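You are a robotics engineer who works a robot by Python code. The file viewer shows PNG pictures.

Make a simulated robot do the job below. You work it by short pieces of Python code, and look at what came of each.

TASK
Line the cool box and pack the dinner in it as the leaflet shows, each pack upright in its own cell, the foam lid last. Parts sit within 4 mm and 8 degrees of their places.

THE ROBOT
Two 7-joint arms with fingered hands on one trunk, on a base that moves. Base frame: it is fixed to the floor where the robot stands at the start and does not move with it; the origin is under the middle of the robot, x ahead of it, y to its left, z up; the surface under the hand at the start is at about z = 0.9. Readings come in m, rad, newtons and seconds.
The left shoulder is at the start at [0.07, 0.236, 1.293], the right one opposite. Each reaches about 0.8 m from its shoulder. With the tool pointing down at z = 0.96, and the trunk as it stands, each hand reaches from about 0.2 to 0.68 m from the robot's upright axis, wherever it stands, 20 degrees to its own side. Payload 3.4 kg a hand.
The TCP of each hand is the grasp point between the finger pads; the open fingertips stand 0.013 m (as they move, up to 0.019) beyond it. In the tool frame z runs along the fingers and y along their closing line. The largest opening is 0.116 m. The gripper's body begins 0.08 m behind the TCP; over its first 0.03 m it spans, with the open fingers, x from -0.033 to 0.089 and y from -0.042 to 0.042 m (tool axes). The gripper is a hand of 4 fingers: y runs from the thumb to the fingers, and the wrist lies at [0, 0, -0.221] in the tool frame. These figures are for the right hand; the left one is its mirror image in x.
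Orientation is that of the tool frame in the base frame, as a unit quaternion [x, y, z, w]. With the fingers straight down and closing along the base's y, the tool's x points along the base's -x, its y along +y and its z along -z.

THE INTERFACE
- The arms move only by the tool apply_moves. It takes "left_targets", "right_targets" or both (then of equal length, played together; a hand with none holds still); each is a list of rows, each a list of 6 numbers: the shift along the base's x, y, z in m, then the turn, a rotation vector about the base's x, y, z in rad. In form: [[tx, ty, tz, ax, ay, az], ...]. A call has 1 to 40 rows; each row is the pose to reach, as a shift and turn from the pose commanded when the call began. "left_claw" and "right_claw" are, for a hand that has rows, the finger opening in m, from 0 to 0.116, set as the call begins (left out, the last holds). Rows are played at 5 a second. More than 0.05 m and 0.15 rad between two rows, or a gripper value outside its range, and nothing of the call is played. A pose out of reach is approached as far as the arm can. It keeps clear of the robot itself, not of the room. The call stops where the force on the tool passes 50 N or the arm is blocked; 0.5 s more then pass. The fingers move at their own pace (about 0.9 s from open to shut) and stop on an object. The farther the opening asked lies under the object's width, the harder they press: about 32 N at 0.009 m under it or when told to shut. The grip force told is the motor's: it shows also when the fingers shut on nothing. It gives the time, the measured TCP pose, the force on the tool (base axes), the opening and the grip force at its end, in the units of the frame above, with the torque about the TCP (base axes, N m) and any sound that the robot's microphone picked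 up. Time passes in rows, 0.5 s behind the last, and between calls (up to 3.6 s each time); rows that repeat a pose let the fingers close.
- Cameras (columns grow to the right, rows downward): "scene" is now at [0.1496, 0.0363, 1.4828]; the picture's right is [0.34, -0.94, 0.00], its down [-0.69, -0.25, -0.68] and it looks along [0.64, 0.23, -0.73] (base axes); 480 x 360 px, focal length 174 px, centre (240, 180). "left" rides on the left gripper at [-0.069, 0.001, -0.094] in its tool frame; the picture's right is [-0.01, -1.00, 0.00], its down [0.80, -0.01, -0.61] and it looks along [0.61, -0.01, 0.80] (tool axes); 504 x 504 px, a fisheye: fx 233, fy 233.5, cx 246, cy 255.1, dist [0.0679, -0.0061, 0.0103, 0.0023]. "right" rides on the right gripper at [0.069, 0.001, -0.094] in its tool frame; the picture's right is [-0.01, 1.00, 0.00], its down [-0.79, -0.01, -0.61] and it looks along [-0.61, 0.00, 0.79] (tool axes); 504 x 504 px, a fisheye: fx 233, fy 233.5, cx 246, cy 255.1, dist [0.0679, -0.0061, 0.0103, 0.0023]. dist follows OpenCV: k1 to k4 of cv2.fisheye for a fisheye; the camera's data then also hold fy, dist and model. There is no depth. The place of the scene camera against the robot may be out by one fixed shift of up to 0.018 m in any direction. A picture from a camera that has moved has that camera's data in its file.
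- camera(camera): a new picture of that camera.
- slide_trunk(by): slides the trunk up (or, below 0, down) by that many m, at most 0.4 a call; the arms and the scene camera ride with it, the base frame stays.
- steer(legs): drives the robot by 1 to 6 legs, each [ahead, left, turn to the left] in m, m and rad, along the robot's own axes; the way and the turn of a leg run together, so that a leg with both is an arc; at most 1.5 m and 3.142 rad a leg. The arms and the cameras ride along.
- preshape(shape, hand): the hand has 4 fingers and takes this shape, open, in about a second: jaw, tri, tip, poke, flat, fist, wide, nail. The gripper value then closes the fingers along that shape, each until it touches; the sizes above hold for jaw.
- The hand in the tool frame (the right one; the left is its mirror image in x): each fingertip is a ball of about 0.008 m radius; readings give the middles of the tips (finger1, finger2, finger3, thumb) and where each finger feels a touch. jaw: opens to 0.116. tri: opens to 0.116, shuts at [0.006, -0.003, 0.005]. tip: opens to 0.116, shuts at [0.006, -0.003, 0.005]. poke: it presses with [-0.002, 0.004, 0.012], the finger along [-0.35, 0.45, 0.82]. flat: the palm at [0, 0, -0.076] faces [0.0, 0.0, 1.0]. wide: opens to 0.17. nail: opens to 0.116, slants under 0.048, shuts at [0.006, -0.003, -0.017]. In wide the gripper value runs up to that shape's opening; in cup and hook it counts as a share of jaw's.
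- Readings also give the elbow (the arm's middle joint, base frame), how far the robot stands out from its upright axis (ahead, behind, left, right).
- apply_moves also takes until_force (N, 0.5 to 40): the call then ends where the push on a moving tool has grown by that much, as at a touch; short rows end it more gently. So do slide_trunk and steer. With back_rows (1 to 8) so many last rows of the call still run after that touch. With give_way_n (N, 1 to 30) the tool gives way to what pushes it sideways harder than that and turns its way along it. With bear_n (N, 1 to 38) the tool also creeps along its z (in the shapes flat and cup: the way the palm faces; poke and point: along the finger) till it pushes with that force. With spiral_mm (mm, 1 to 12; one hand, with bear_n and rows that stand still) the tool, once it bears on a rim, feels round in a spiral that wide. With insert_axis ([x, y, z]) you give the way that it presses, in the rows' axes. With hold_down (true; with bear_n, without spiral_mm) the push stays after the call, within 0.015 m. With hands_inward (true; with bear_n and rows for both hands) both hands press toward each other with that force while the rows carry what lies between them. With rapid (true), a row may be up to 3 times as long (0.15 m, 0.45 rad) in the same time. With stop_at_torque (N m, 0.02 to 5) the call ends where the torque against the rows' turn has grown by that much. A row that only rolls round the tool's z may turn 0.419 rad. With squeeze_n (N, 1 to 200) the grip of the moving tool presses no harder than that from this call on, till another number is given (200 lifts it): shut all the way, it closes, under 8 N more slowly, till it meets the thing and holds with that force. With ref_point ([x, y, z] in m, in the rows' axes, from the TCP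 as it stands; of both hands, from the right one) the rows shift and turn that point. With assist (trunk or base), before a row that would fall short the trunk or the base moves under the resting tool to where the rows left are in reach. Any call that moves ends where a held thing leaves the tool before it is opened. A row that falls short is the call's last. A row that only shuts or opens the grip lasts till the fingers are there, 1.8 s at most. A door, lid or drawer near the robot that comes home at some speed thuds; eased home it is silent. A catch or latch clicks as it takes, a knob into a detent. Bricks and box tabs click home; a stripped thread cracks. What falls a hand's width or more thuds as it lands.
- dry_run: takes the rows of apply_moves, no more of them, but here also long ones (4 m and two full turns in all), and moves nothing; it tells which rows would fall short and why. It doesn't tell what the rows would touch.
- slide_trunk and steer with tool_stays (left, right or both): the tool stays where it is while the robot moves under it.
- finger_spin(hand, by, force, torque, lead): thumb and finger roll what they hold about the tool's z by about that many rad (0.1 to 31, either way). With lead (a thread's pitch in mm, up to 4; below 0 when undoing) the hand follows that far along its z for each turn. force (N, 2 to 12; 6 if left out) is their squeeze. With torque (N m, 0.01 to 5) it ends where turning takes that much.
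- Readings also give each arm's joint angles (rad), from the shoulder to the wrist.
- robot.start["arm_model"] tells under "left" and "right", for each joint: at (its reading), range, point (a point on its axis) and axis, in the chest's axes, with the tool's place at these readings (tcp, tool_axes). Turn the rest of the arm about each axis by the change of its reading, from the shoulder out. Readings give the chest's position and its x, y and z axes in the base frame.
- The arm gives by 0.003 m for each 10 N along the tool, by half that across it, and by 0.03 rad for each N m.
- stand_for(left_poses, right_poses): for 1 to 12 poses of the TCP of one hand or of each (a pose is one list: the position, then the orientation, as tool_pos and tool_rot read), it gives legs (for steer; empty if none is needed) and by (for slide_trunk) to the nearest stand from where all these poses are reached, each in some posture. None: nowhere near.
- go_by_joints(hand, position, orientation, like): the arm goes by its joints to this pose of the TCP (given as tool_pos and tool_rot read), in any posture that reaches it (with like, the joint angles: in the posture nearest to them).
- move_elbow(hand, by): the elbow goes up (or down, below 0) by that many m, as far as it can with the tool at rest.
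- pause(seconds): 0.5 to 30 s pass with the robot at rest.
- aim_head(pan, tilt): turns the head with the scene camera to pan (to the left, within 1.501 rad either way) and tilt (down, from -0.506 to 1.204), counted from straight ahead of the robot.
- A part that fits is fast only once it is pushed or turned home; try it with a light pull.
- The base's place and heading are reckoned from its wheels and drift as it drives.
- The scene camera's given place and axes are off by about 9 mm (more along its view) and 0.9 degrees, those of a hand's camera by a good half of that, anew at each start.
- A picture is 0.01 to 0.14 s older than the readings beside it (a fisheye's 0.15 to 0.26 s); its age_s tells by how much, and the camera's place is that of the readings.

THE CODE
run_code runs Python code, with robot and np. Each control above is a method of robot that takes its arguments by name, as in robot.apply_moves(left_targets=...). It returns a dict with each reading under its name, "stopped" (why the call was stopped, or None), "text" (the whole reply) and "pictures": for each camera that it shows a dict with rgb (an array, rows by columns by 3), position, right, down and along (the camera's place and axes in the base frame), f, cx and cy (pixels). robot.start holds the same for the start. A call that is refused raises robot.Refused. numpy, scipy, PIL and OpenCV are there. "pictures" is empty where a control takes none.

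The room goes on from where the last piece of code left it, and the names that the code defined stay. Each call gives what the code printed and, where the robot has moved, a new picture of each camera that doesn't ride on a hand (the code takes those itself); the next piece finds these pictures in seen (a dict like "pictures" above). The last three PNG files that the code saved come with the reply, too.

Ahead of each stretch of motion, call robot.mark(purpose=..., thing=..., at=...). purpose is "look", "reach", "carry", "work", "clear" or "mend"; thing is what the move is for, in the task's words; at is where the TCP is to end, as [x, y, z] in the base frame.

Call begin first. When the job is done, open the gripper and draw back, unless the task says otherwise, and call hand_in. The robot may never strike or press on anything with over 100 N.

Request:
begin()

```text
The code runs in /workdir/runs/start0.
clock: 0.0
left_tool_pos: [0.4738, 0.3445, 1.1583]
left_tool_rot: [0.0, 1.0, -0.001, -0.002]
left_ft_force: [-0.1, 1.0, -0.3]
left_moment: [-0.02, 0.01, -0.03]
left_opening: 0.1157
left_grip_force: 0.1
left_shape: jaw
left_fingertips: [[-0.0187, 0.0667, 0.0049], [0.0189, 0.0655, 0.005], [0.0192, -0.066, 0.005], [-0.0186, -0.0665, 0.0055]]
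left_joint angles: [1.337, 1.112, -1.009, 1.71, -1.628, 1.932, -1.011]
left_elbow: [0.2121, 0.4712, 1.2722]
right_tool_pos: [0.5429, -0.0474, 1.2636]
right_tool_rot: [0.0, 1.0, -0.001, -0.002]
right_ft_force: [0.2, -0.6, 0.0]
right_moment: [0.01, 0.04, -0.02]
right_opening: 0.1157
right_grip_force: 0.0
right_shape: jaw
right_fingertips: [[0.0184, 0.0659, 0.0043], [-0.0197, 0.0658, 0.0048], [-0.0193, -0.0652, 0.0052], [0.019, -0.0663, 0.0042]]
right_joint angles: [2.101, 0.126, -1.848, 0.944, -1.03, 1.723, 2.356]
right_elbow: [0.3126, -0.2427, 1.4266]
trunk travel left (down, up): [-0.8, 0.14]
robot x, y, heading: [0.0049, 0.0006, -0.001]
stands out: [0.593, 0.263, 0.543, 0.315]
chest position: [0.0032, 0.0017, 1.2924]
chest axes: [[1.0, 0.0, -0.0031], [0.0, 1.0, -0.0012], [0.0031, 0.0012, 1.0]]
head pan, tilt: [0.349, 0.813]
at 0 s; pictures: scene
```

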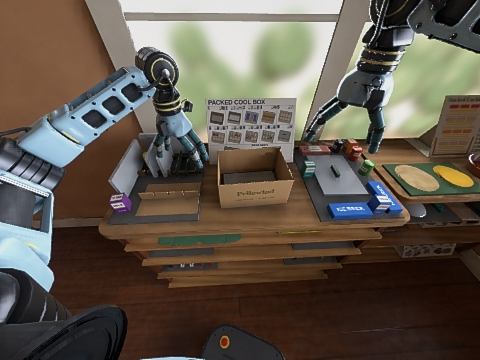

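```python
from PIL import Image
import numpy as np, cv2
def save(p,name,scale=2):
    im=Image.fromarray(np.asarray(p['rgb']).astype(np.uint8))
    im=im.resize((im.width*scale,im.height*scale),Image.LANCZOS)
    im.save(name)
print(robot.start.keys())
P={}
for c in ['scene','left','right']:
    r=robot.camera(camera=c)
    p=r['pictures'][c]; P[c]=p
    print(c,{k:v for k,v in p.items() if k!='rgb'})
    save(p,c+'.png',3 if c=='scene' else 2)
print(robot.start['arm_model'])
```

```text
dict_keys(['stopped', 'text', 'clock', 'left_tool_pos', 'left_tool_rot', 'left_ft_force', 'left_moment', 'left_opening', 'left_grip_force', 'left_shape', 'left_fingertips', 'left_joint angles', 'left_elbow', 'right_tool_pos', 'right_tool_rot', 'right_ft_force', 'right_moment', 'right_opening', 'right_grip_force', 'right_shape', 'right_fingertips', 'right_joint angles', 'right_elbow', 'trunk travel left (down, up)', 'robot x, y, heading', 'stands out', 'chest position', 'chest axes', 'head pan, tilt', 'pictures', 'arm_model'])
scene {'position': array([0.1496, 0.0363, 1.4828]), 'right': array([ 3.413e-01, -9.399e-01,  1.000e-04]), 'down': array([-0.6851, -0.2489, -0.6846]), 'along': array([ 0.6435,  0.2336, -0.7289]), 'f': 173.5, 'cx': 240.0, 'cy': 180.0, 'age_s': 0.096}
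left {'position': array([0.5413, 0.3468, 1.2529]), 'right': array([ 0.0095, -1.    ,  0.0013]), 'down': array([-0.7944, -0.0067,  0.6074]), 'along': array([-0.6074, -0.0069, -0.7944]), 'f': 233.0, 'cx': 246.0, 'cy': 255.1, 'fy': 233.5, 'dist': array([ 0.0679, -0.0061,  0.0103,  0.0023]), 'model': 'fisheye', 'age_s': 0.22}
right {'position': array([ 0.4748, -0.0464,  1.3573]), 'right': array([ 0.0103,  1.    , -0.0018]), 'down': array([ 0.7946, -0.0071,  0.6071]), 'along': array([ 0.607 , -0.0076, -0.7947]), 'f': 233.0, 'cx': 246.0, 'cy': 255.1, 'fy': 233.5, 'dist': array([ 0.0679, -0.0061,  0.0103,  0.0023]), 'model': 'fisheye', 'age_s': 0.171}
{'left': {'at': [1.33762, 1.11177, -1.0088, 1.71112, -1.62874, 1.93138, -1.01072], 'range': [[-1.15192, 2.96706], [-0.40143, 2.56563], [-2.56563, 2.56563], [0.03491, 2.51327], [-2.86234, 2.86234], [-2.00713, 2.00713], [-3.00197, 3.00197]], 'point': [[0.066, 0.1676, 0.0005], [0.066, 0.2345, 0.0006], [0.1014, 0.3081, -0.0076], [0.2087, 0.469, -0.0168], [0.3012, 0.4446, 0.0163], [0.4646, 0.342, 0.0898], [0.4648, 0.3421, 0.0348]], 'axis': [[0.0, -1.0, -0.0012], [0.228, -0.0012, 0.9736], [-0.4315, -0.8966, 0.1], [0.2722, -0.235, -0.9331], [-0.7913, 0.4971, -0.356], [0.5308, 0.8475, 0.0035], [-0.0048, -0.0011, 1.0]], 'slides': [False, False, False, False, False, False, False], 'tcp': [0.4656, 0.3423, -0.1317], 'tool_axes': [[-1.0, -0.0005, -0.0049], [-0.0005, 1.0, 0.0011], [0.0048, 0.0011, -1.0]]}, 'right': {'at': [2.10155, 0.12549, -1.84848, 0.94352, -1.03044, 1.72247, 2.35637], 'range': [[-1.15192, 2.96706], [-0.40143, 2.56563], [-2.56563, 2.56563], [0.03491, 2.51327], [-2.86234, 2.86234], [-2.00713, 2.00713], [-3.00197, 3.00197]], 'point': [[0.066, -0.1708, 0.0001], [0.066, -0.2377, 0.0], [0.1361, -0.248, 0.0414], [0.3066, -0.2447, 0.133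], [0.3901, -0.1958, 0.1628], [0.5342, -0.0516, 0.1949], [0.5345, -0.0515, 0.1399]], 'axis': [[0.0, -1.0, -0.0012], [0.5088, 0.0011, -0.8609], [0.8541, -0.1258, 0.5046], [-0.4597, 0.2709, 0.8457], [0.6982, 0.6988, 0.1557], [-0.7071, 0.7071, -0.0026], [0.0051, 0.0015, -1.0]], 'slides': [False, False, False, False, False, False, False], 'tcp': [0.5354, -0.0513, -0.0265], 'tool_axes': [[-1.0, 0.0002, -0.0051], [0.0001, 1.0, 0.0015], [0.0051, 0.0015, -1.0]]}}
at 0 s; pictures: scene.png, left.png, right.png
```

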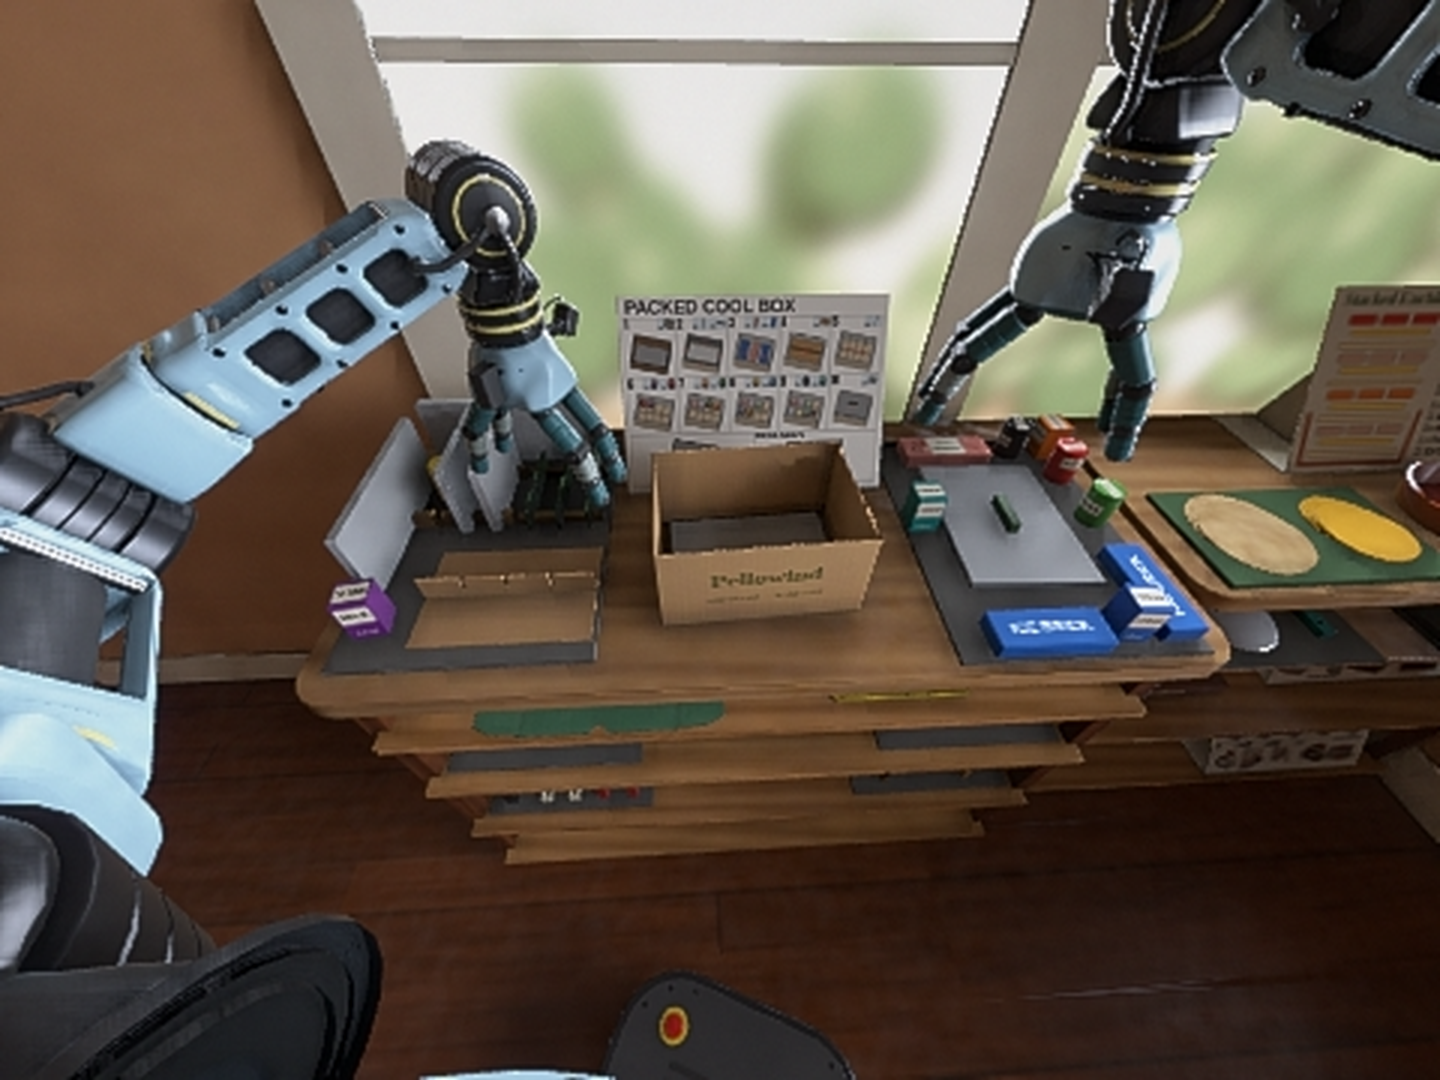

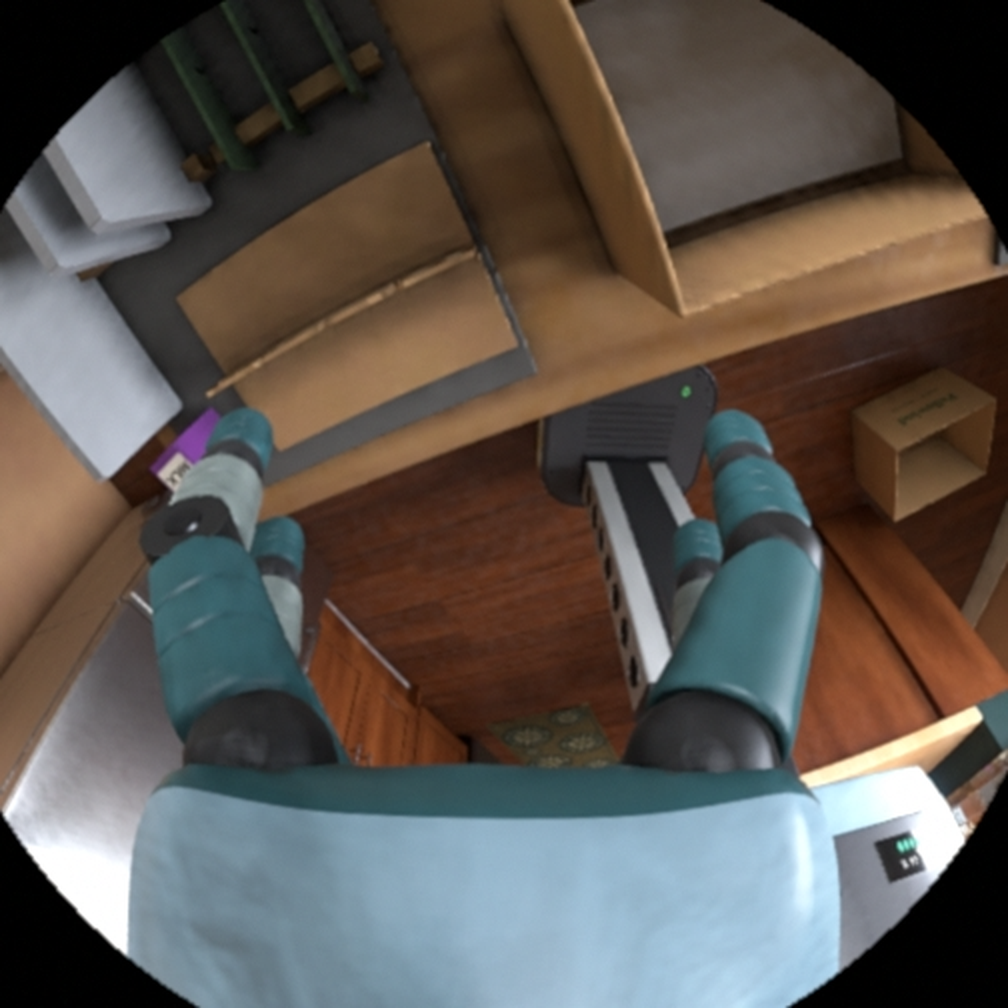

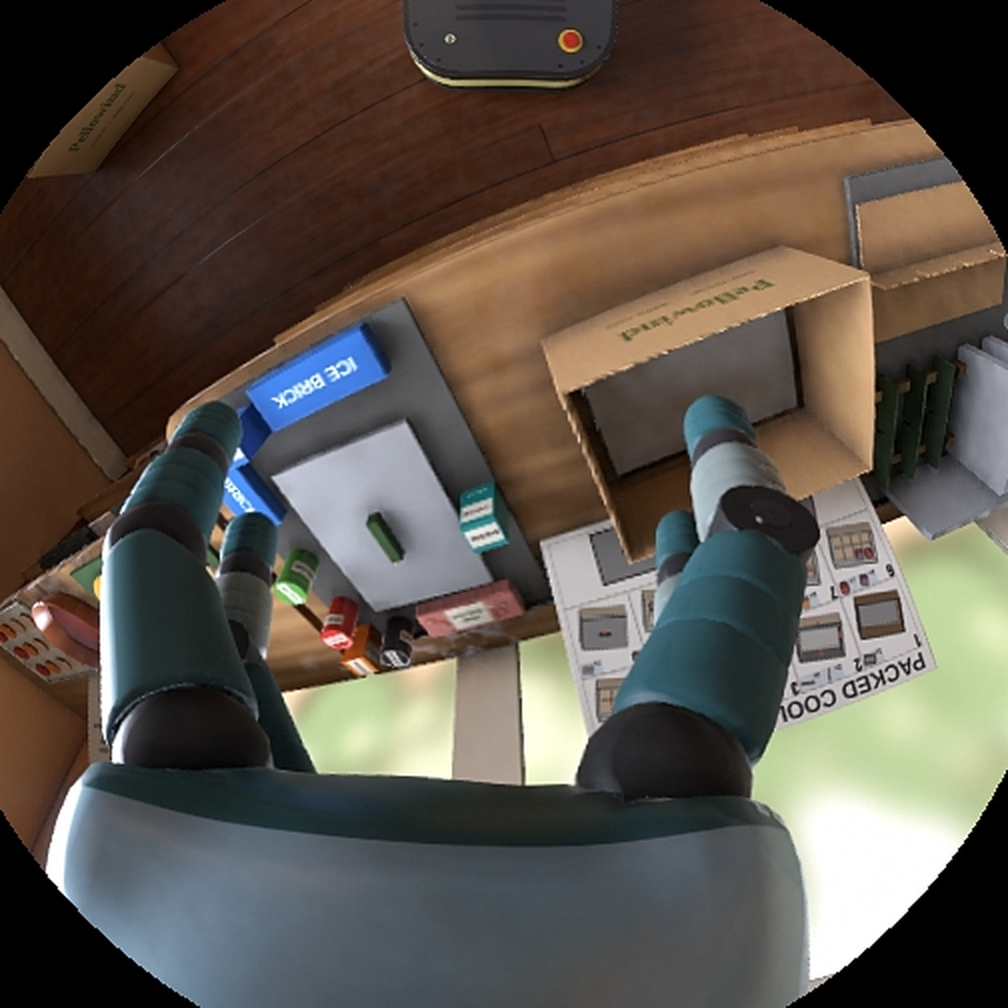

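```python
from scipy.spatial.transform import Rotation as Rot
def crop(p,box,name,scale=6):
    im=Image.fromarray(np.asarray(p['rgb']).astype(np.uint8)).crop(box)
    im=im.resize((int(im.width*scale),int(im.height*scale)),Image.BICUBIC); im.save(name)
def ray(p,u,v):
    if p.get('model')=='fisheye':
        pt=np.array([[[u,v]]],float)
        x=(u-p['cx'])/p['f']; y=(v-p['cy'])/p['fy']
        td=np.hypot(x,y); k=p['dist']; th=td
        for _ in range(20):
            f=th*(1+k[0]*th**2+k[1]*th**4+k[2]*th**6+k[3]*th**8)-td
            df=1+3*k[0]*th**2+5*k[1]*th**4+7*k[2]*th**6+9*k[3]*th**8
            th-=f/df
        s=np.sin(th)/td if td>1e-9 else 1
        d=np.array([x*s,y*s,np.cos(th)])
    else:
        d=np.array([(u-p['cx'])/p['f'],(v-p['cy'])/p['f'],1.]); d/=np.linalg.norm(d)
    return d[0]*np.array(p['right'])+d[1]*np.array(p['down'])+d[2]*np.array(p['along'])
def proj(p,X):
    X=np.asarray(X,float); d=X-np.array(p['position'])
    x=d@np.array(p['right']); y=d@np.array(p['down']); z=d@np.array(p['along'])
    if p.get('model')=='fisheye':
        r=np.hypot(x,y); th=np.arctan2(r,z); k=p['dist']
        td=th*(1+k[0]*th**2+k[1]*th**4+k[2]*th**6+k[3]*th**8)
        r=np.maximum(r,1e-9)
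        return np.stack([p['cx']+p['f']*td*x/r,p['cy']+p['fy']*td*y/r],-1)
    return np.stack([p['cx']+p['f']*x/z,p['cy']+p['f']*y/z],-1)
def onz(p,u,v,z):
    d=ray(p,u,v); o=np.array(p['position']); return o+d*(z-o[2])/d[2]
def tri(obs):
    A=np.zeros((3,3)); b=np.zeros(3)
    for p,u,v in obs:
        d=ray(p,u,v); M=np.eye(3)-np.outer(d,d); A+=M; b+=M@np.array(p['position'])
    X=np.linalg.solve(A,b)
    return X,[np.round(proj(p,X)-[u,v],1).tolist() for p,u,v in obs]
def stack(cam,n=8):
    ps=[robot.camera(camera=cam)['pictures'][cam] for _ in range(n)]
    p=dict(ps[-1]); p['rgb']=np.mean([np.asarray(q['rgb'],float) for q in ps],0)
    print('noise',np.std(np.asarray(ps[0]['rgb'],float)-np.asarray(ps[-1]['rgb'],float)))
    return p
S0=stack('scene');L0=stack('left');R0=stack('right')
crop(S0,(195,90,305,215),'a.png',10)
crop(S0,(95,120,215,235),'b.png',10)
crop(S0,(290,125,420,235),'c.png',10)
print(robot.camera(camera='scene')['clock'] if 'clock' in robot.camera(camera='scene') else robot.camera(camera='scene').keys())
```

```text
noise 1.0827497225640506
noise 3.1503632622609032
noise 9.116011261316482
dict_keys(['stopped', 'text', 'taken', 'pictures'])
at 0 s; pictures: a.png, b.png, c.png
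```

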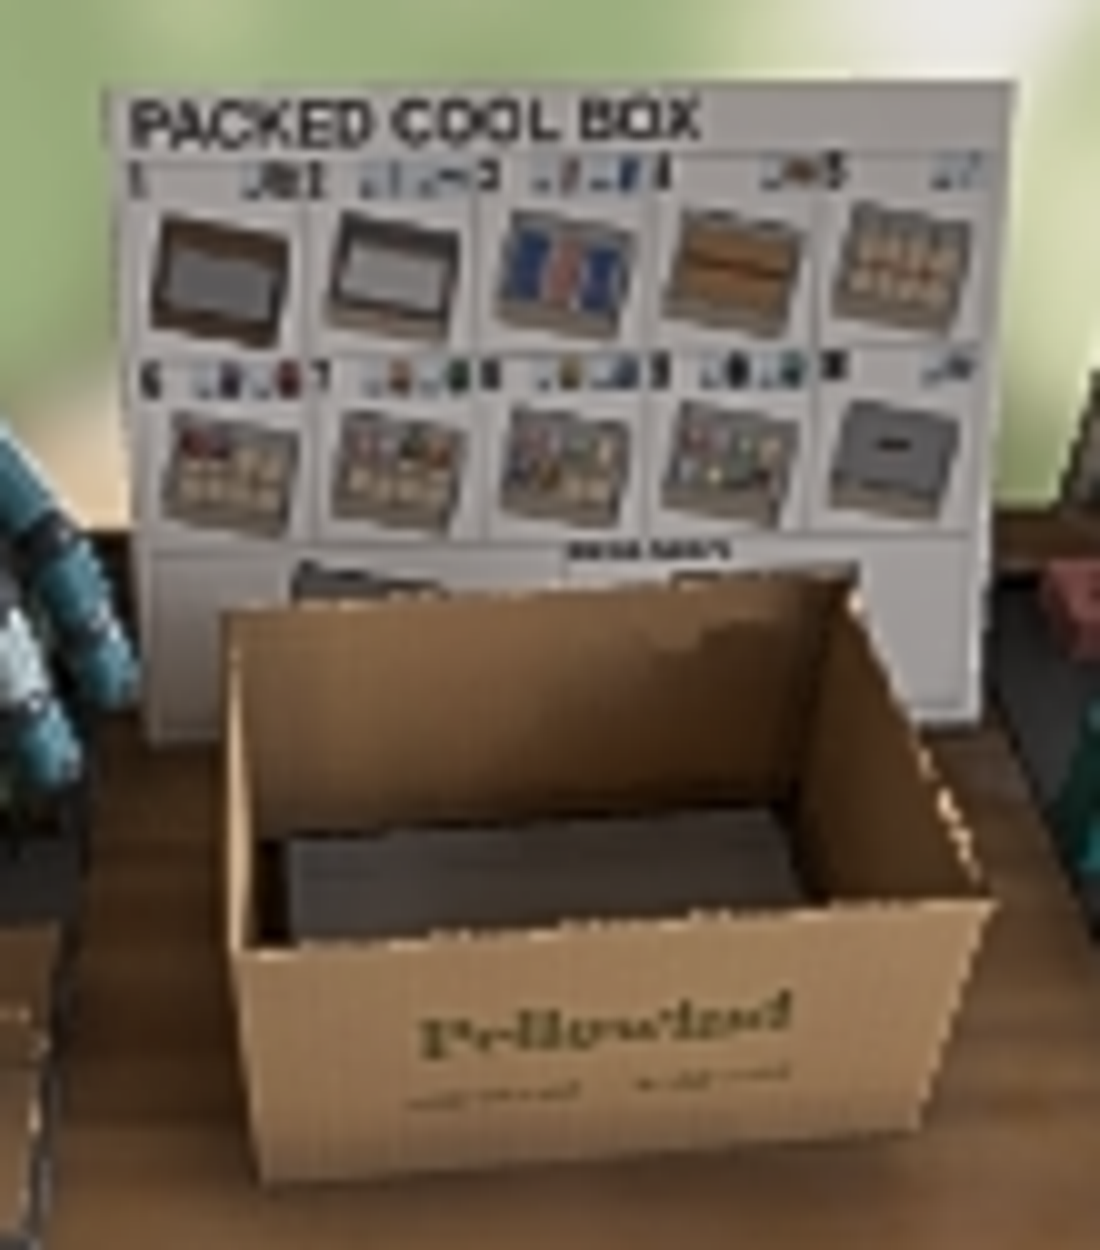

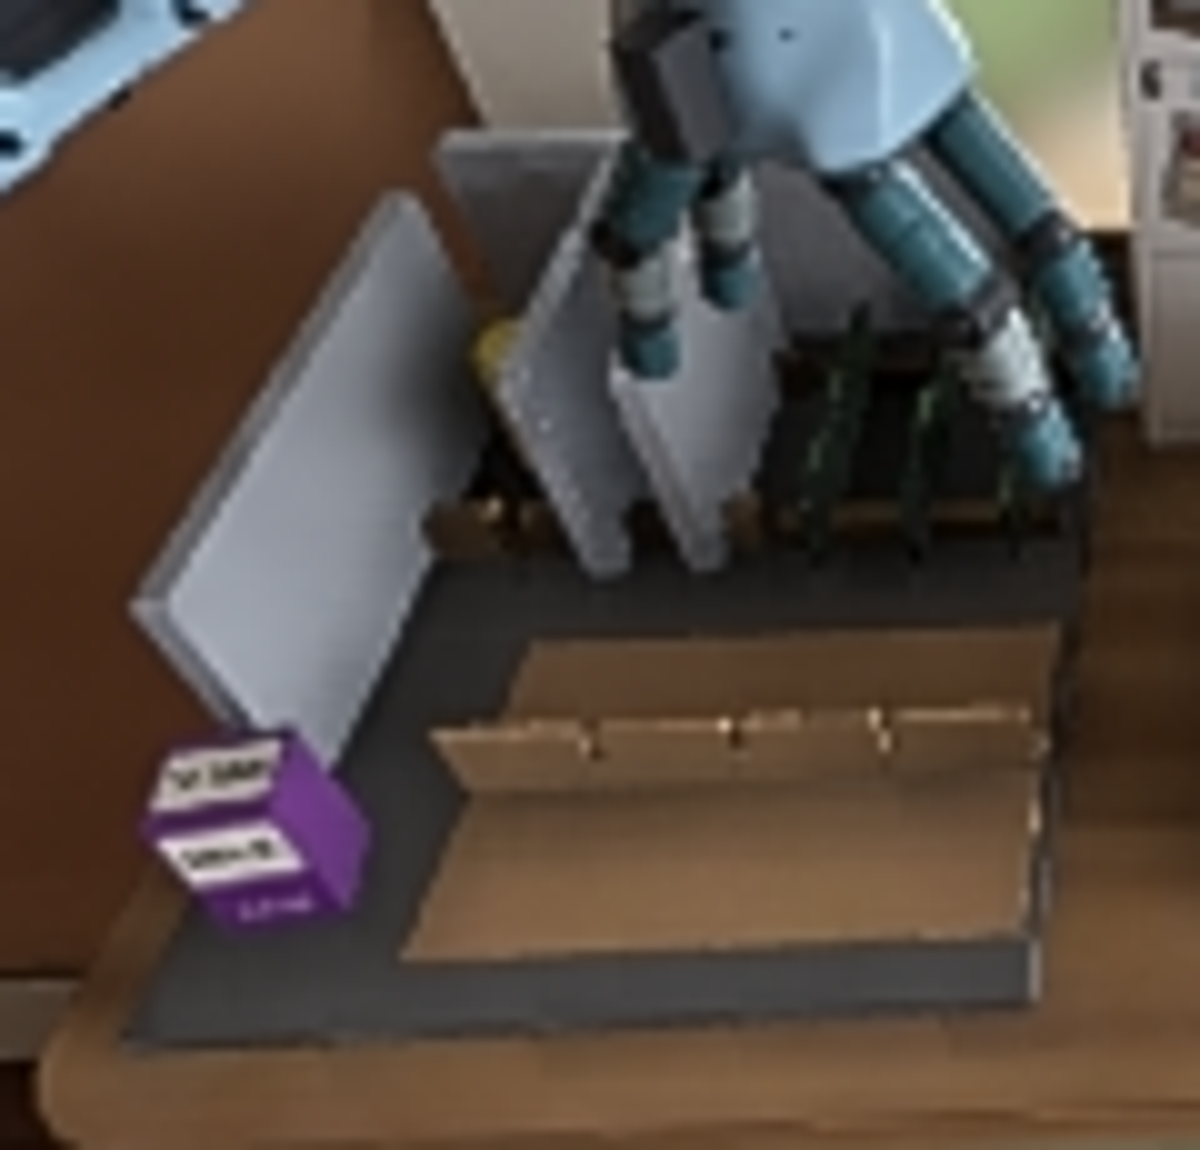

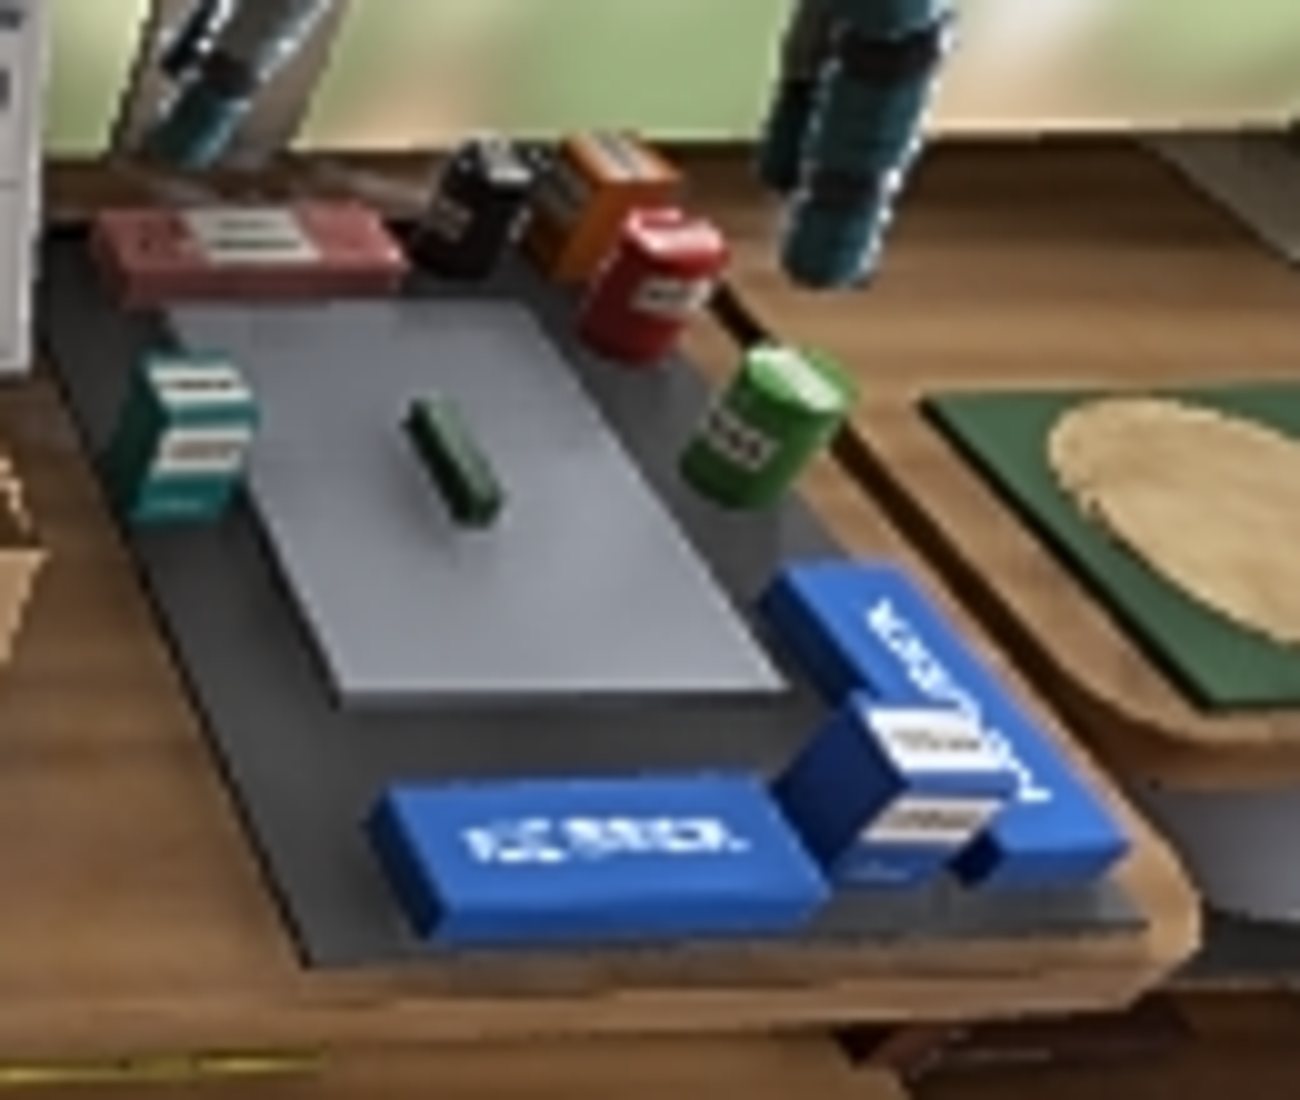

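```python
from PIL import ImageDraw
def gridcrop(p,box,name,scale=6,step=10,pts=None,gamma=1.0):
    a=np.clip(255*(np.asarray(p['rgb'],float)/255)**gamma,0,255).astype(np.uint8)
    im=Image.fromarray(a).crop(box)
    im=im.resize((int(im.width*scale),int(im.height*scale)),Image.BICUBIC)
    d=ImageDraw.Draw(im)
    # pixel centre convention: pixel i centre at coordinate i+0.5 (cx=240 for 480 wide)
    for u in range((box[0]//step+1)*step,box[2],step):
        x=(u-box[0])*scale; d.line([(x,0),(x,8)],fill=(255,255,0)); d.text((x+2,8),str(u),fill=(255,255,0))
    for v in range((box[1]//step+1)*step,box[3],step):
        y=(v-box[1])*scale; d.line([(0,y),(8,y)],fill=(255,255,0)); d.text((10,y-5),str(v),fill=(255,255,0))
    if pts is not None:
        for q in pts:
            x=(q[0]-box[0])*scale; y=(q[1]-box[1])*scale
            d.ellipse([x-3,y-3,x+3,y+3],outline=(255,0,0))
    im.save(name)
# box top corners: near-left, near-right, far-left, far-right
sc={'NL':(195+24.0,90+95.5),'NR':(195+99.5,90+90.3),'FL':(195+22.5,90+61.2),'FR':(195+85.5,90+57)}
rc={'NL':(868/2,273/2),'NR':(563/2,392/2),'FL':(872/2,470/2),'FR':(632/2,562/2)}
for k in sc:
    print(k,tri([(S0,*sc[k]),(R0,*rc[k])]))
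print('NL with left',tri([(S0,*sc['NL']),(R0,*rc['NL']),(L0,684/2,314/2)]))
print('box bottom NR',tri([(S0,195+92,90+113),(R0,542/2,342/2)]))
print('box bottom NL',tri([(S0,195+26.5,90+118.5),(R0,783/2,246/2),(L0,617/2,271/2)]))
print('mat R near-left',tri([(S0,290+30.5,125+96.8),(R0,405/2,297/2)]))
print('mat L near-right',tri([(S0,95+103.8,120+100.3),(R0,845/2,177/2),(L0,536/2,372/2)]))
print('leaflet top-left',tri([(S0,195+10.3,90+8.7),(R0,937/2,667/2)]))
print('leaflet bottom-right',tri([(S0,195+98,90+72.5),(R0,541/2,540/2)]))
```

```text
NL (array([0.49704218, 0.23970128, 1.03366444]), [[-0.1, -0.0], [-0.1, -0.1]])
NR (array([0.60843204, 0.00112903, 1.03781855]), [[-0.7, -0.6], [-1.8, -1.0]])
FL (array([0.67808799, 0.33085987, 1.0279752 ]), [[-0.1, -0.3], [-0.4, -0.4]])
FR (array([0.77531998, 0.08201514, 1.04485306]), [[-0.1, -0.2], [-0.3, -0.4]])
NL with left (array([0.49668898, 0.24588635, 1.0276201 ]), [[-1.6, 0.7], [0.4, -0.4], [5.3, -4.0]])
box bottom NR (array([ 6.15118866e-01, -3.09601774e-04,  8.92765040e-01]), [[-0.5, -0.4], [-1.1, -0.4]])
box bottom NL (array([0.49541429, 0.24748064, 0.88980324]), [[-1.3, 0.2], [-0.3, -0.9], [3.0, -2.7]])
mat R near-left (array([ 0.56562813, -0.13356332,  0.89905787]), [[-0.4, -0.1], [-0.8, -0.1]])
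mat L near-right (array([0.41333501, 0.30483002, 0.89583881]), [[-1.5, 0.2], [0.5, -0.7], [3.2, -3.0]])
leaflet top-left (array([0.86118638, 0.4639749 , 1.15739215]), [[-0.0, 0.3], [0.1, 0.5]])
leaflet bottom-right (array([0.87369885, 0.01191386, 0.89872242]), [[-0.1, -0.2], [-0.3, -0.3]])
at 0 s; pictures: none, as the robot has not moved
```

```python
def topview(p,z,name,ang,ur,vr,res=0.001,gamma=0.8,step=0.05,save_=True,org=(0,0)):
    # image up = +u (ahead), left = +v
    c,s=np.cos(ang),np.sin(ang)
    us=np.arange(ur[1],ur[0],-res); vs=np.arange(vr[1],vr[0],-res)
    U,V=np.meshgrid(us,vs,indexing='ij')
    X=np.stack([org[0]+U*c-V*s,org[1]+U*s+V*c,np.full_like(U,z)],-1)
    q=proj(p,X).astype(np.float32)
    a=np.clip(255*(np.asarray(p['rgb'],float)/255)**gamma,0,255).astype(np.uint8)
    out=cv2.remap(a,q[...,0]-0.5,q[...,1]-0.5,cv2.INTER_CUBIC)
    im=Image.fromarray(out); d=ImageDraw.Draw(im)
    for u in np.arange(np.ceil(ur[0]/step)*step,ur[1],step):
        y=(ur[1]-u)/res; d.line([(0,y),(12,y)],fill=(255,255,0)); d.text((14,y-5),'%.3f'%u,fill=(255,255,0))
        for v in np.arange(np.ceil(vr[0]/step)*step,vr[1],step):
            x=(vr[1]-v)/res; d.line([(x-3,y),(x+3,y)],fill=(255,255,0)); d.line([(x,y-3),(x,y+3)],fill=(255,255,0))
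    for v in np.arange(np.ceil(vr[0]/step)*step,vr[1],step):
        x=(vr[1]-v)/res; d.line([(x,0),(x,12)],fill=(255,255,0)); d.text((x+2,14),'%.3f'%v,fill=(255,255,0))
    if save_: im.save(name)
    return im
A=np.radians(20)
topview(S0,0.897,'a.png',A,(0.35,1.1),(-0.7,0.6))
topview(R0,0.897,'b.png',A,(0.35,1.1),(-0.7,0.6))
topview(L0,0.897,'c.png',A,(0.35,1.1),(-0.7,0.6))
```

```text
at 0 s; pictures: a.png, b.png, c.png
```

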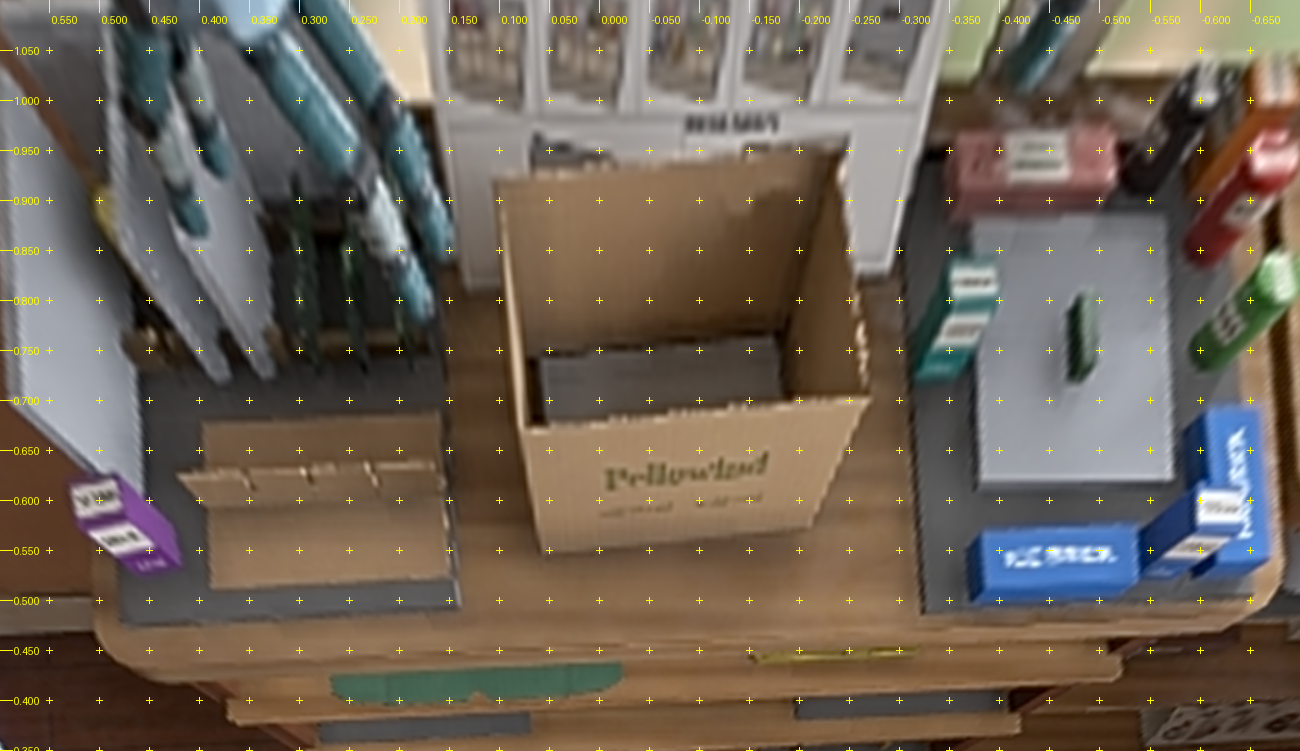

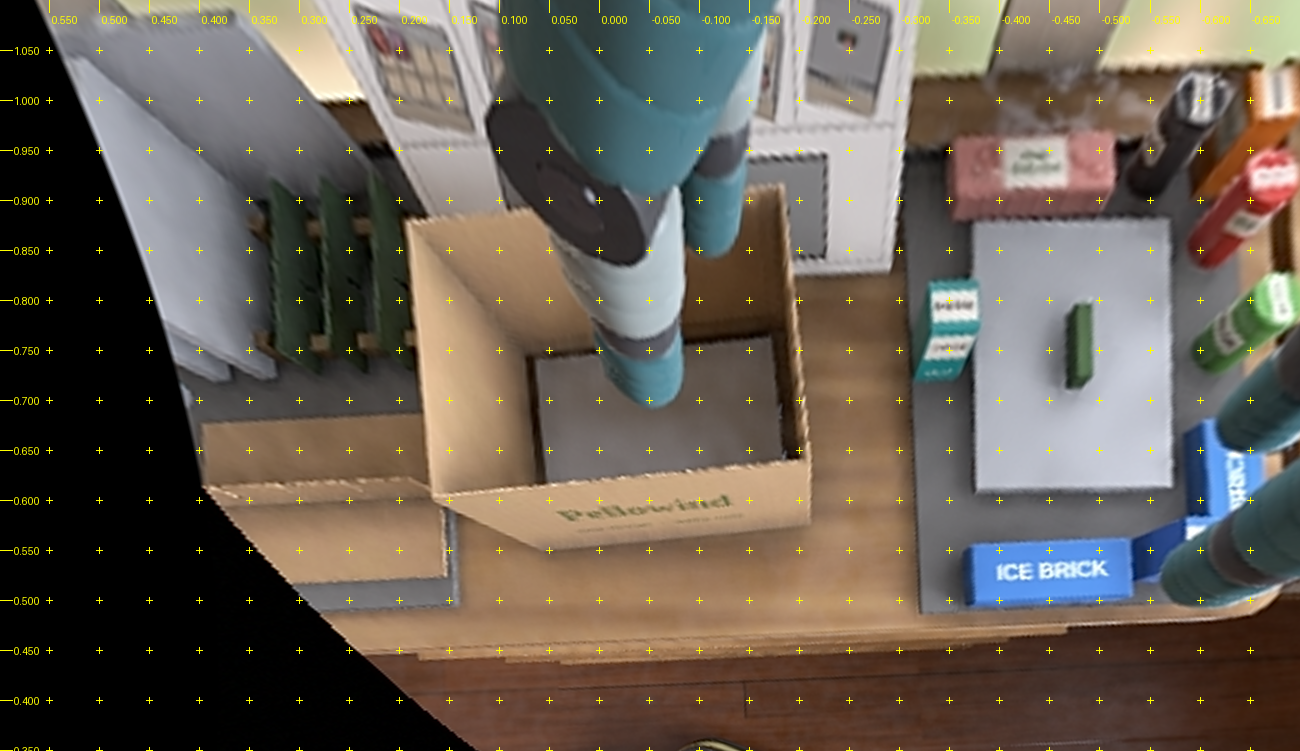

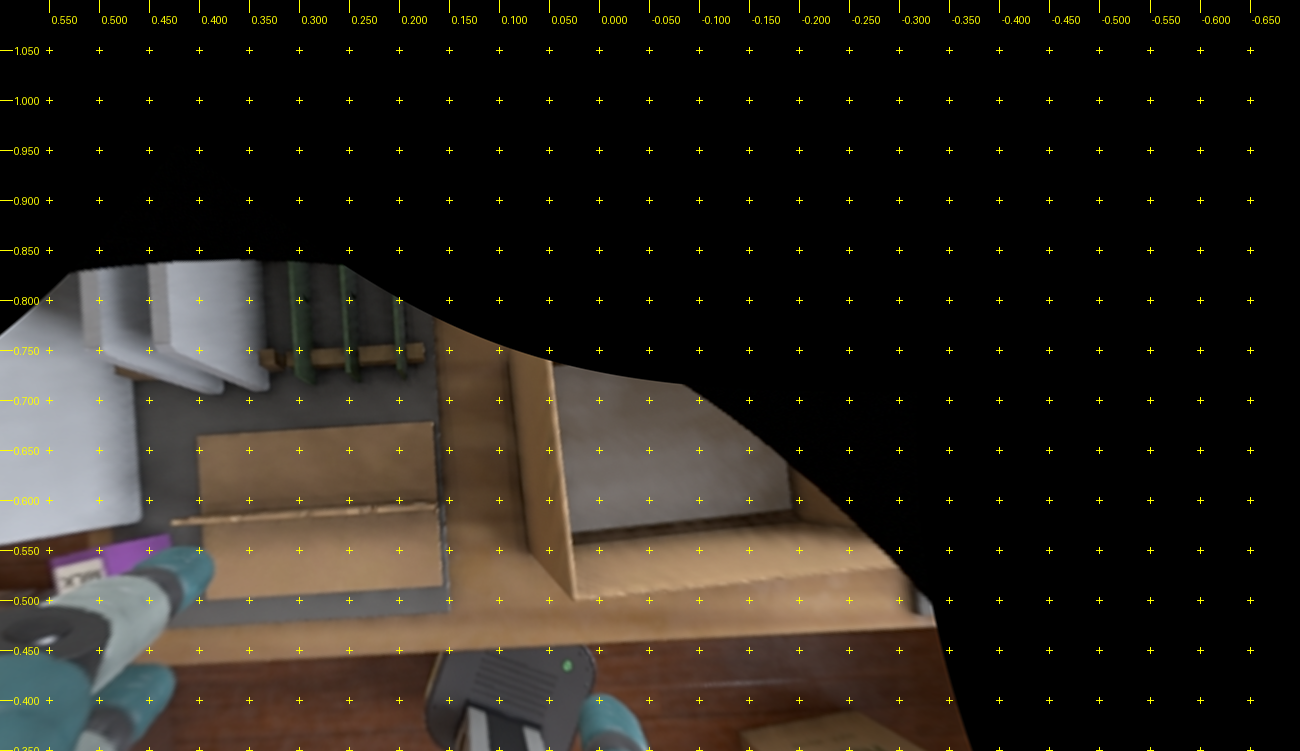

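```python
gridcrop(R0,(180,0,420,130),'a.png',5,10,gamma=0.7)
gridcrop(S0,(100,210,400,360),'b.png',4,10,gamma=0.7)
A=np.radians(22)
def T(X,ang=None):
    ang=A if ang is None else ang
    c,s=np.cos(ang),np.sin(ang); X=np.asarray(X,float)
    return np.array([X[0]*c+X[1]*s,-X[0]*s+X[1]*c,X[2]])
print('estop',tri([(S0,674/3,1026/3),(R0,570/2,40/2)]))
for z in [0.05,0.1,0.15,0.2,0.25,0.3]:
    print(z,onz(R0,255,44,z).round(3), T(onz(S0,507/3,863/3,z)).round(3),T(onz(S0,983/3,833/3,z)).round(3))
```

```text
estop (array([0.12511418, 0.11576213, 0.21346174]), [[-0.2, -0.1], [-0.3, 0.0]])
0.05 [ 0.2   -0.003  0.05 ] [0.459 0.475 0.05 ] [ 0.482 -0.684  0.05 ]
0.1 [ 0.211 -0.004  0.1  ] [0.448 0.458 0.1  ] [ 0.47  -0.661  0.1  ]
0.15 [ 0.221 -0.006  0.15 ] [0.437 0.44  0.15 ] [ 0.459 -0.638  0.15 ]
0.2 [ 0.232 -0.008  0.2  ] [0.427 0.423 0.2  ] [ 0.447 -0.615  0.2  ]
0.25 [ 0.242 -0.009  0.25 ] [0.416 0.406 0.25 ] [ 0.436 -0.592  0.25 ]
0.3 [ 0.253 -0.011  0.3  ] [0.405 0.388 0.3  ] [ 0.424 -0.569  0.3  ]
at 0 s; pictures: a.png, b.png
```

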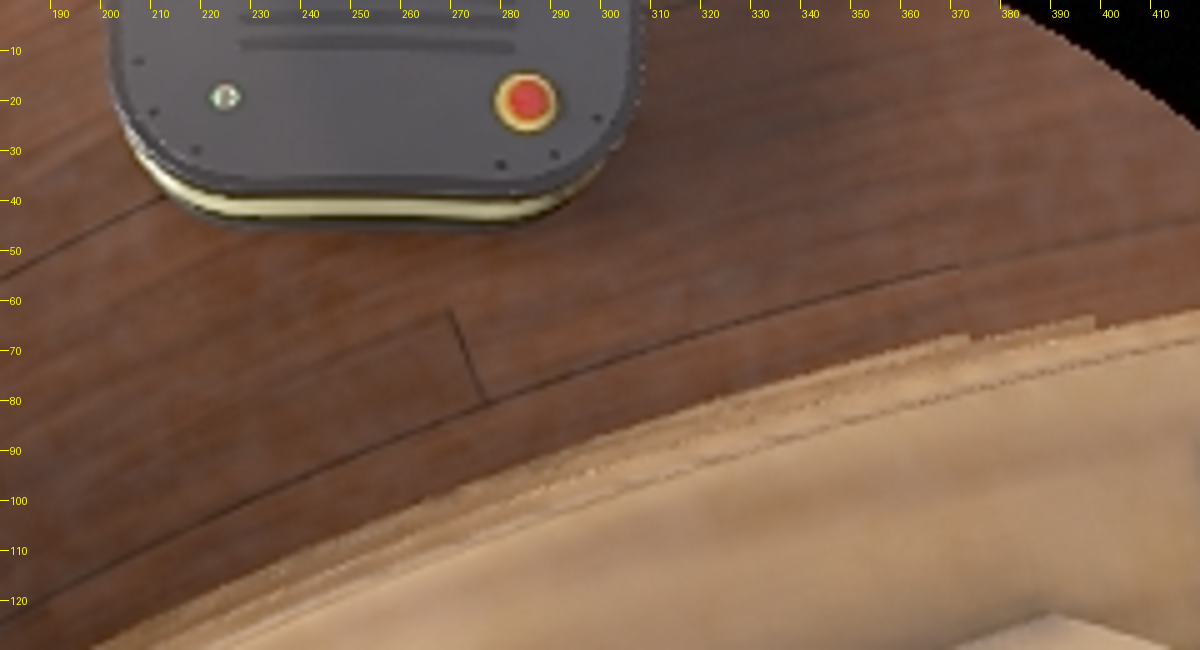

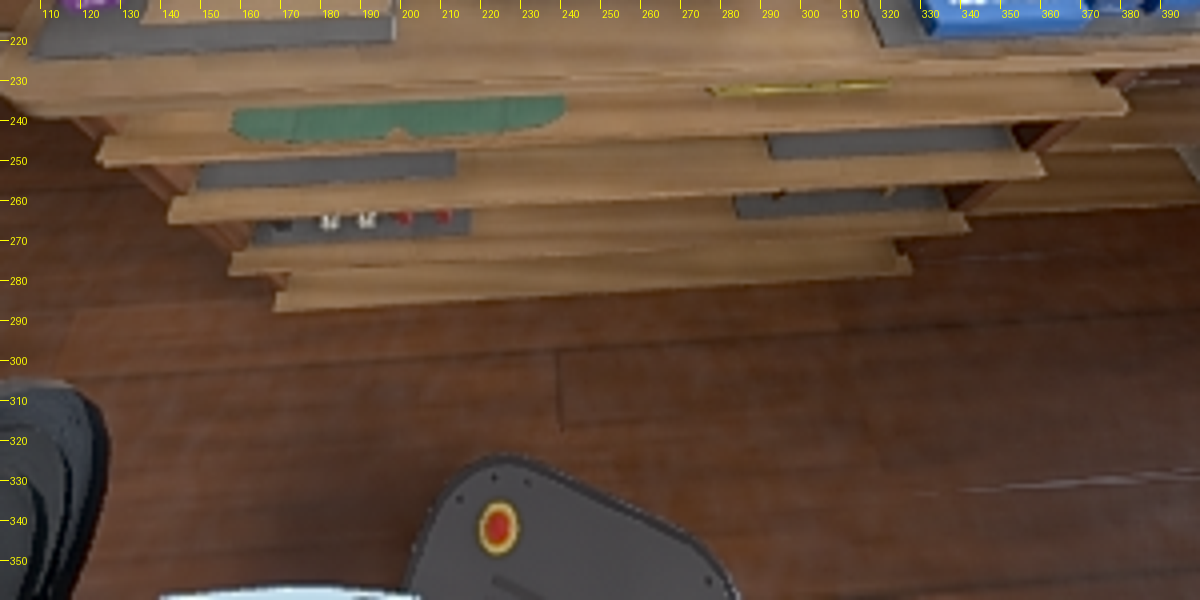

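```python
ST=dict(robot.start)
def upd(r):
    global ST
    for k,v in r.items():
        if k!='pictures': ST[k]=v
    return r
def B(p,ang=None):
    ang=A if ang is None else ang
    c,s=np.cos(ang),np.sin(ang); p=np.asarray(p,float)
    return np.array([p[0]*c-p[1]*s,p[0]*s+p[1]*c,p[2]])
def leg_to(u,v,hd):
    x,y,h=ST['robot x, y, heading']; t=B([u,v,0])[:2]-[x,y]
    d=np.array([t[0]*np.cos(h)+t[1]*np.sin(h),-t[0]*np.sin(h)+t[1]*np.cos(h)]); th=hd-h
    if abs(th)>1e-4:
        Vm=np.array([[np.sin(th),-(1-np.cos(th))],[1-np.cos(th),np.sin(th)]])/th
        d=np.linalg.solve(Vm,d)
    return [float(d[0]),float(d[1]),float(th)]
def show(r=None,hands=('left','right')):
    r=r or ST
    print('t',r.get('clock'),'stopped:',r.get('stopped'))
    for h in hands:
        print(h,'T',T(r[h+'_tool_pos']).round(4),'F',r[h+'_ft_force'],'M',r[h+'_moment'],'open',r[h+'_opening'],'grip',r[h+'_grip_force'],'q',r[h+'_joint angles'])
    x,y,hh=r['robot x, y, heading']; print('base T',T([x,y,0])[:2].round(4),'hd',round(np.degrees(hh),2),'chest z',r['chest position'][2])
robot.mark(purpose='look',thing='leaflet',at=B([0.71,-0.05,1.26]).tolist())
r=upd(robot.steer(legs=[leg_to(0.17,0.0,A)])); print(r['text']); show()
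r=upd(robot.aim_head(pan=0.0,tilt=0.85))
S1=stack('scene',4);L1=stack('left',4);R1=stack('right',6)
save(S1,'a.png',3);save(L1,'b.png',2);save(R1,'c.png',2)
```

```text
clock: 2.5
left_tool_pos: [0.47, 0.5557, 1.159]
left_tool_rot: [-0.19, 0.982, -0.001, 0.0]
left_ft_force: [0.0, 0.2, 0.2]
left_moment: [-0.05, -0.02, -0.01]
left_opening: 0.1157
left_grip_force: 0.1
left_shape: jaw
left_fingertips: [[-0.0187, 0.0667, 0.0049], [0.0189, 0.0655, 0.005], [0.0192, -0.066, 0.005], [-0.0186, -0.0665, 0.0055]]
left_joint angles: [1.337, 1.112, -1.009, 1.71, -1.628, 1.932, -1.011]
left_elbow: [0.1822, 0.5782, 1.2759]
right_tool_pos: [0.6815, 0.2167, 1.2641]
right_tool_rot: [-0.188, 0.982, -0.001, 0.0]
right_ft_force: [-0.9, 0.8, 0.6]
right_moment: [-0.01, 0.03, -0.01]
right_opening: 0.1157
right_grip_force: 0.0
right_shape: jaw
right_fingertips: [[0.0184, 0.0659, 0.0043], [-0.0197, 0.0658, 0.0048], [-0.0193, -0.0652, 0.0052], [0.019, -0.0663, 0.0042]]
right_joint angles: [2.101, 0.126, -1.848, 0.944, -1.03, 1.723, 2.356]
right_elbow: [0.5395, -0.048, 1.4248]
trunk travel left (down, up): [-0.8, 0.14]
robot x, y, heading: [0.1599, 0.0624, 0.382]
stands out: [0.592, 0.263, 0.543, 0.316]
chest position: [0.1631, 0.0637, 1.2925]
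chest axes: [[0.9284, 0.3717, -0.0022], [-0.3717, 0.9284, -0.0007], [0.0018, 0.0015, 1.0]]
head pan, tilt: [0.349, 0.813]
t 2.5 stopped: None
left T [0.6439 0.3392 1.159 ] F [0.0, 0.2, 0.2] M [-0.05, -0.02, -0.01] open 0.1157 grip 0.1 q [1.337, 1.112, -1.009, 1.71, -1.628, 1.932, -1.011]
right T [ 0.7131 -0.0544  1.2641] F [-0.9, 0.8, 0.6] M [-0.01, 0.03, -0.01] open 0.1157 grip 0.0 q [2.101, 0.126, -1.848, 0.944, -1.03, 1.723, 2.356]
base T [ 0.1716 -0.002 ] hd 21.89 chest z 1.2925
noise 1.0829343107866913
noise 3.498737747094411
noise 5.200787083014762
at 4 s; pictures: scene, a.png, b.png, c.png
```

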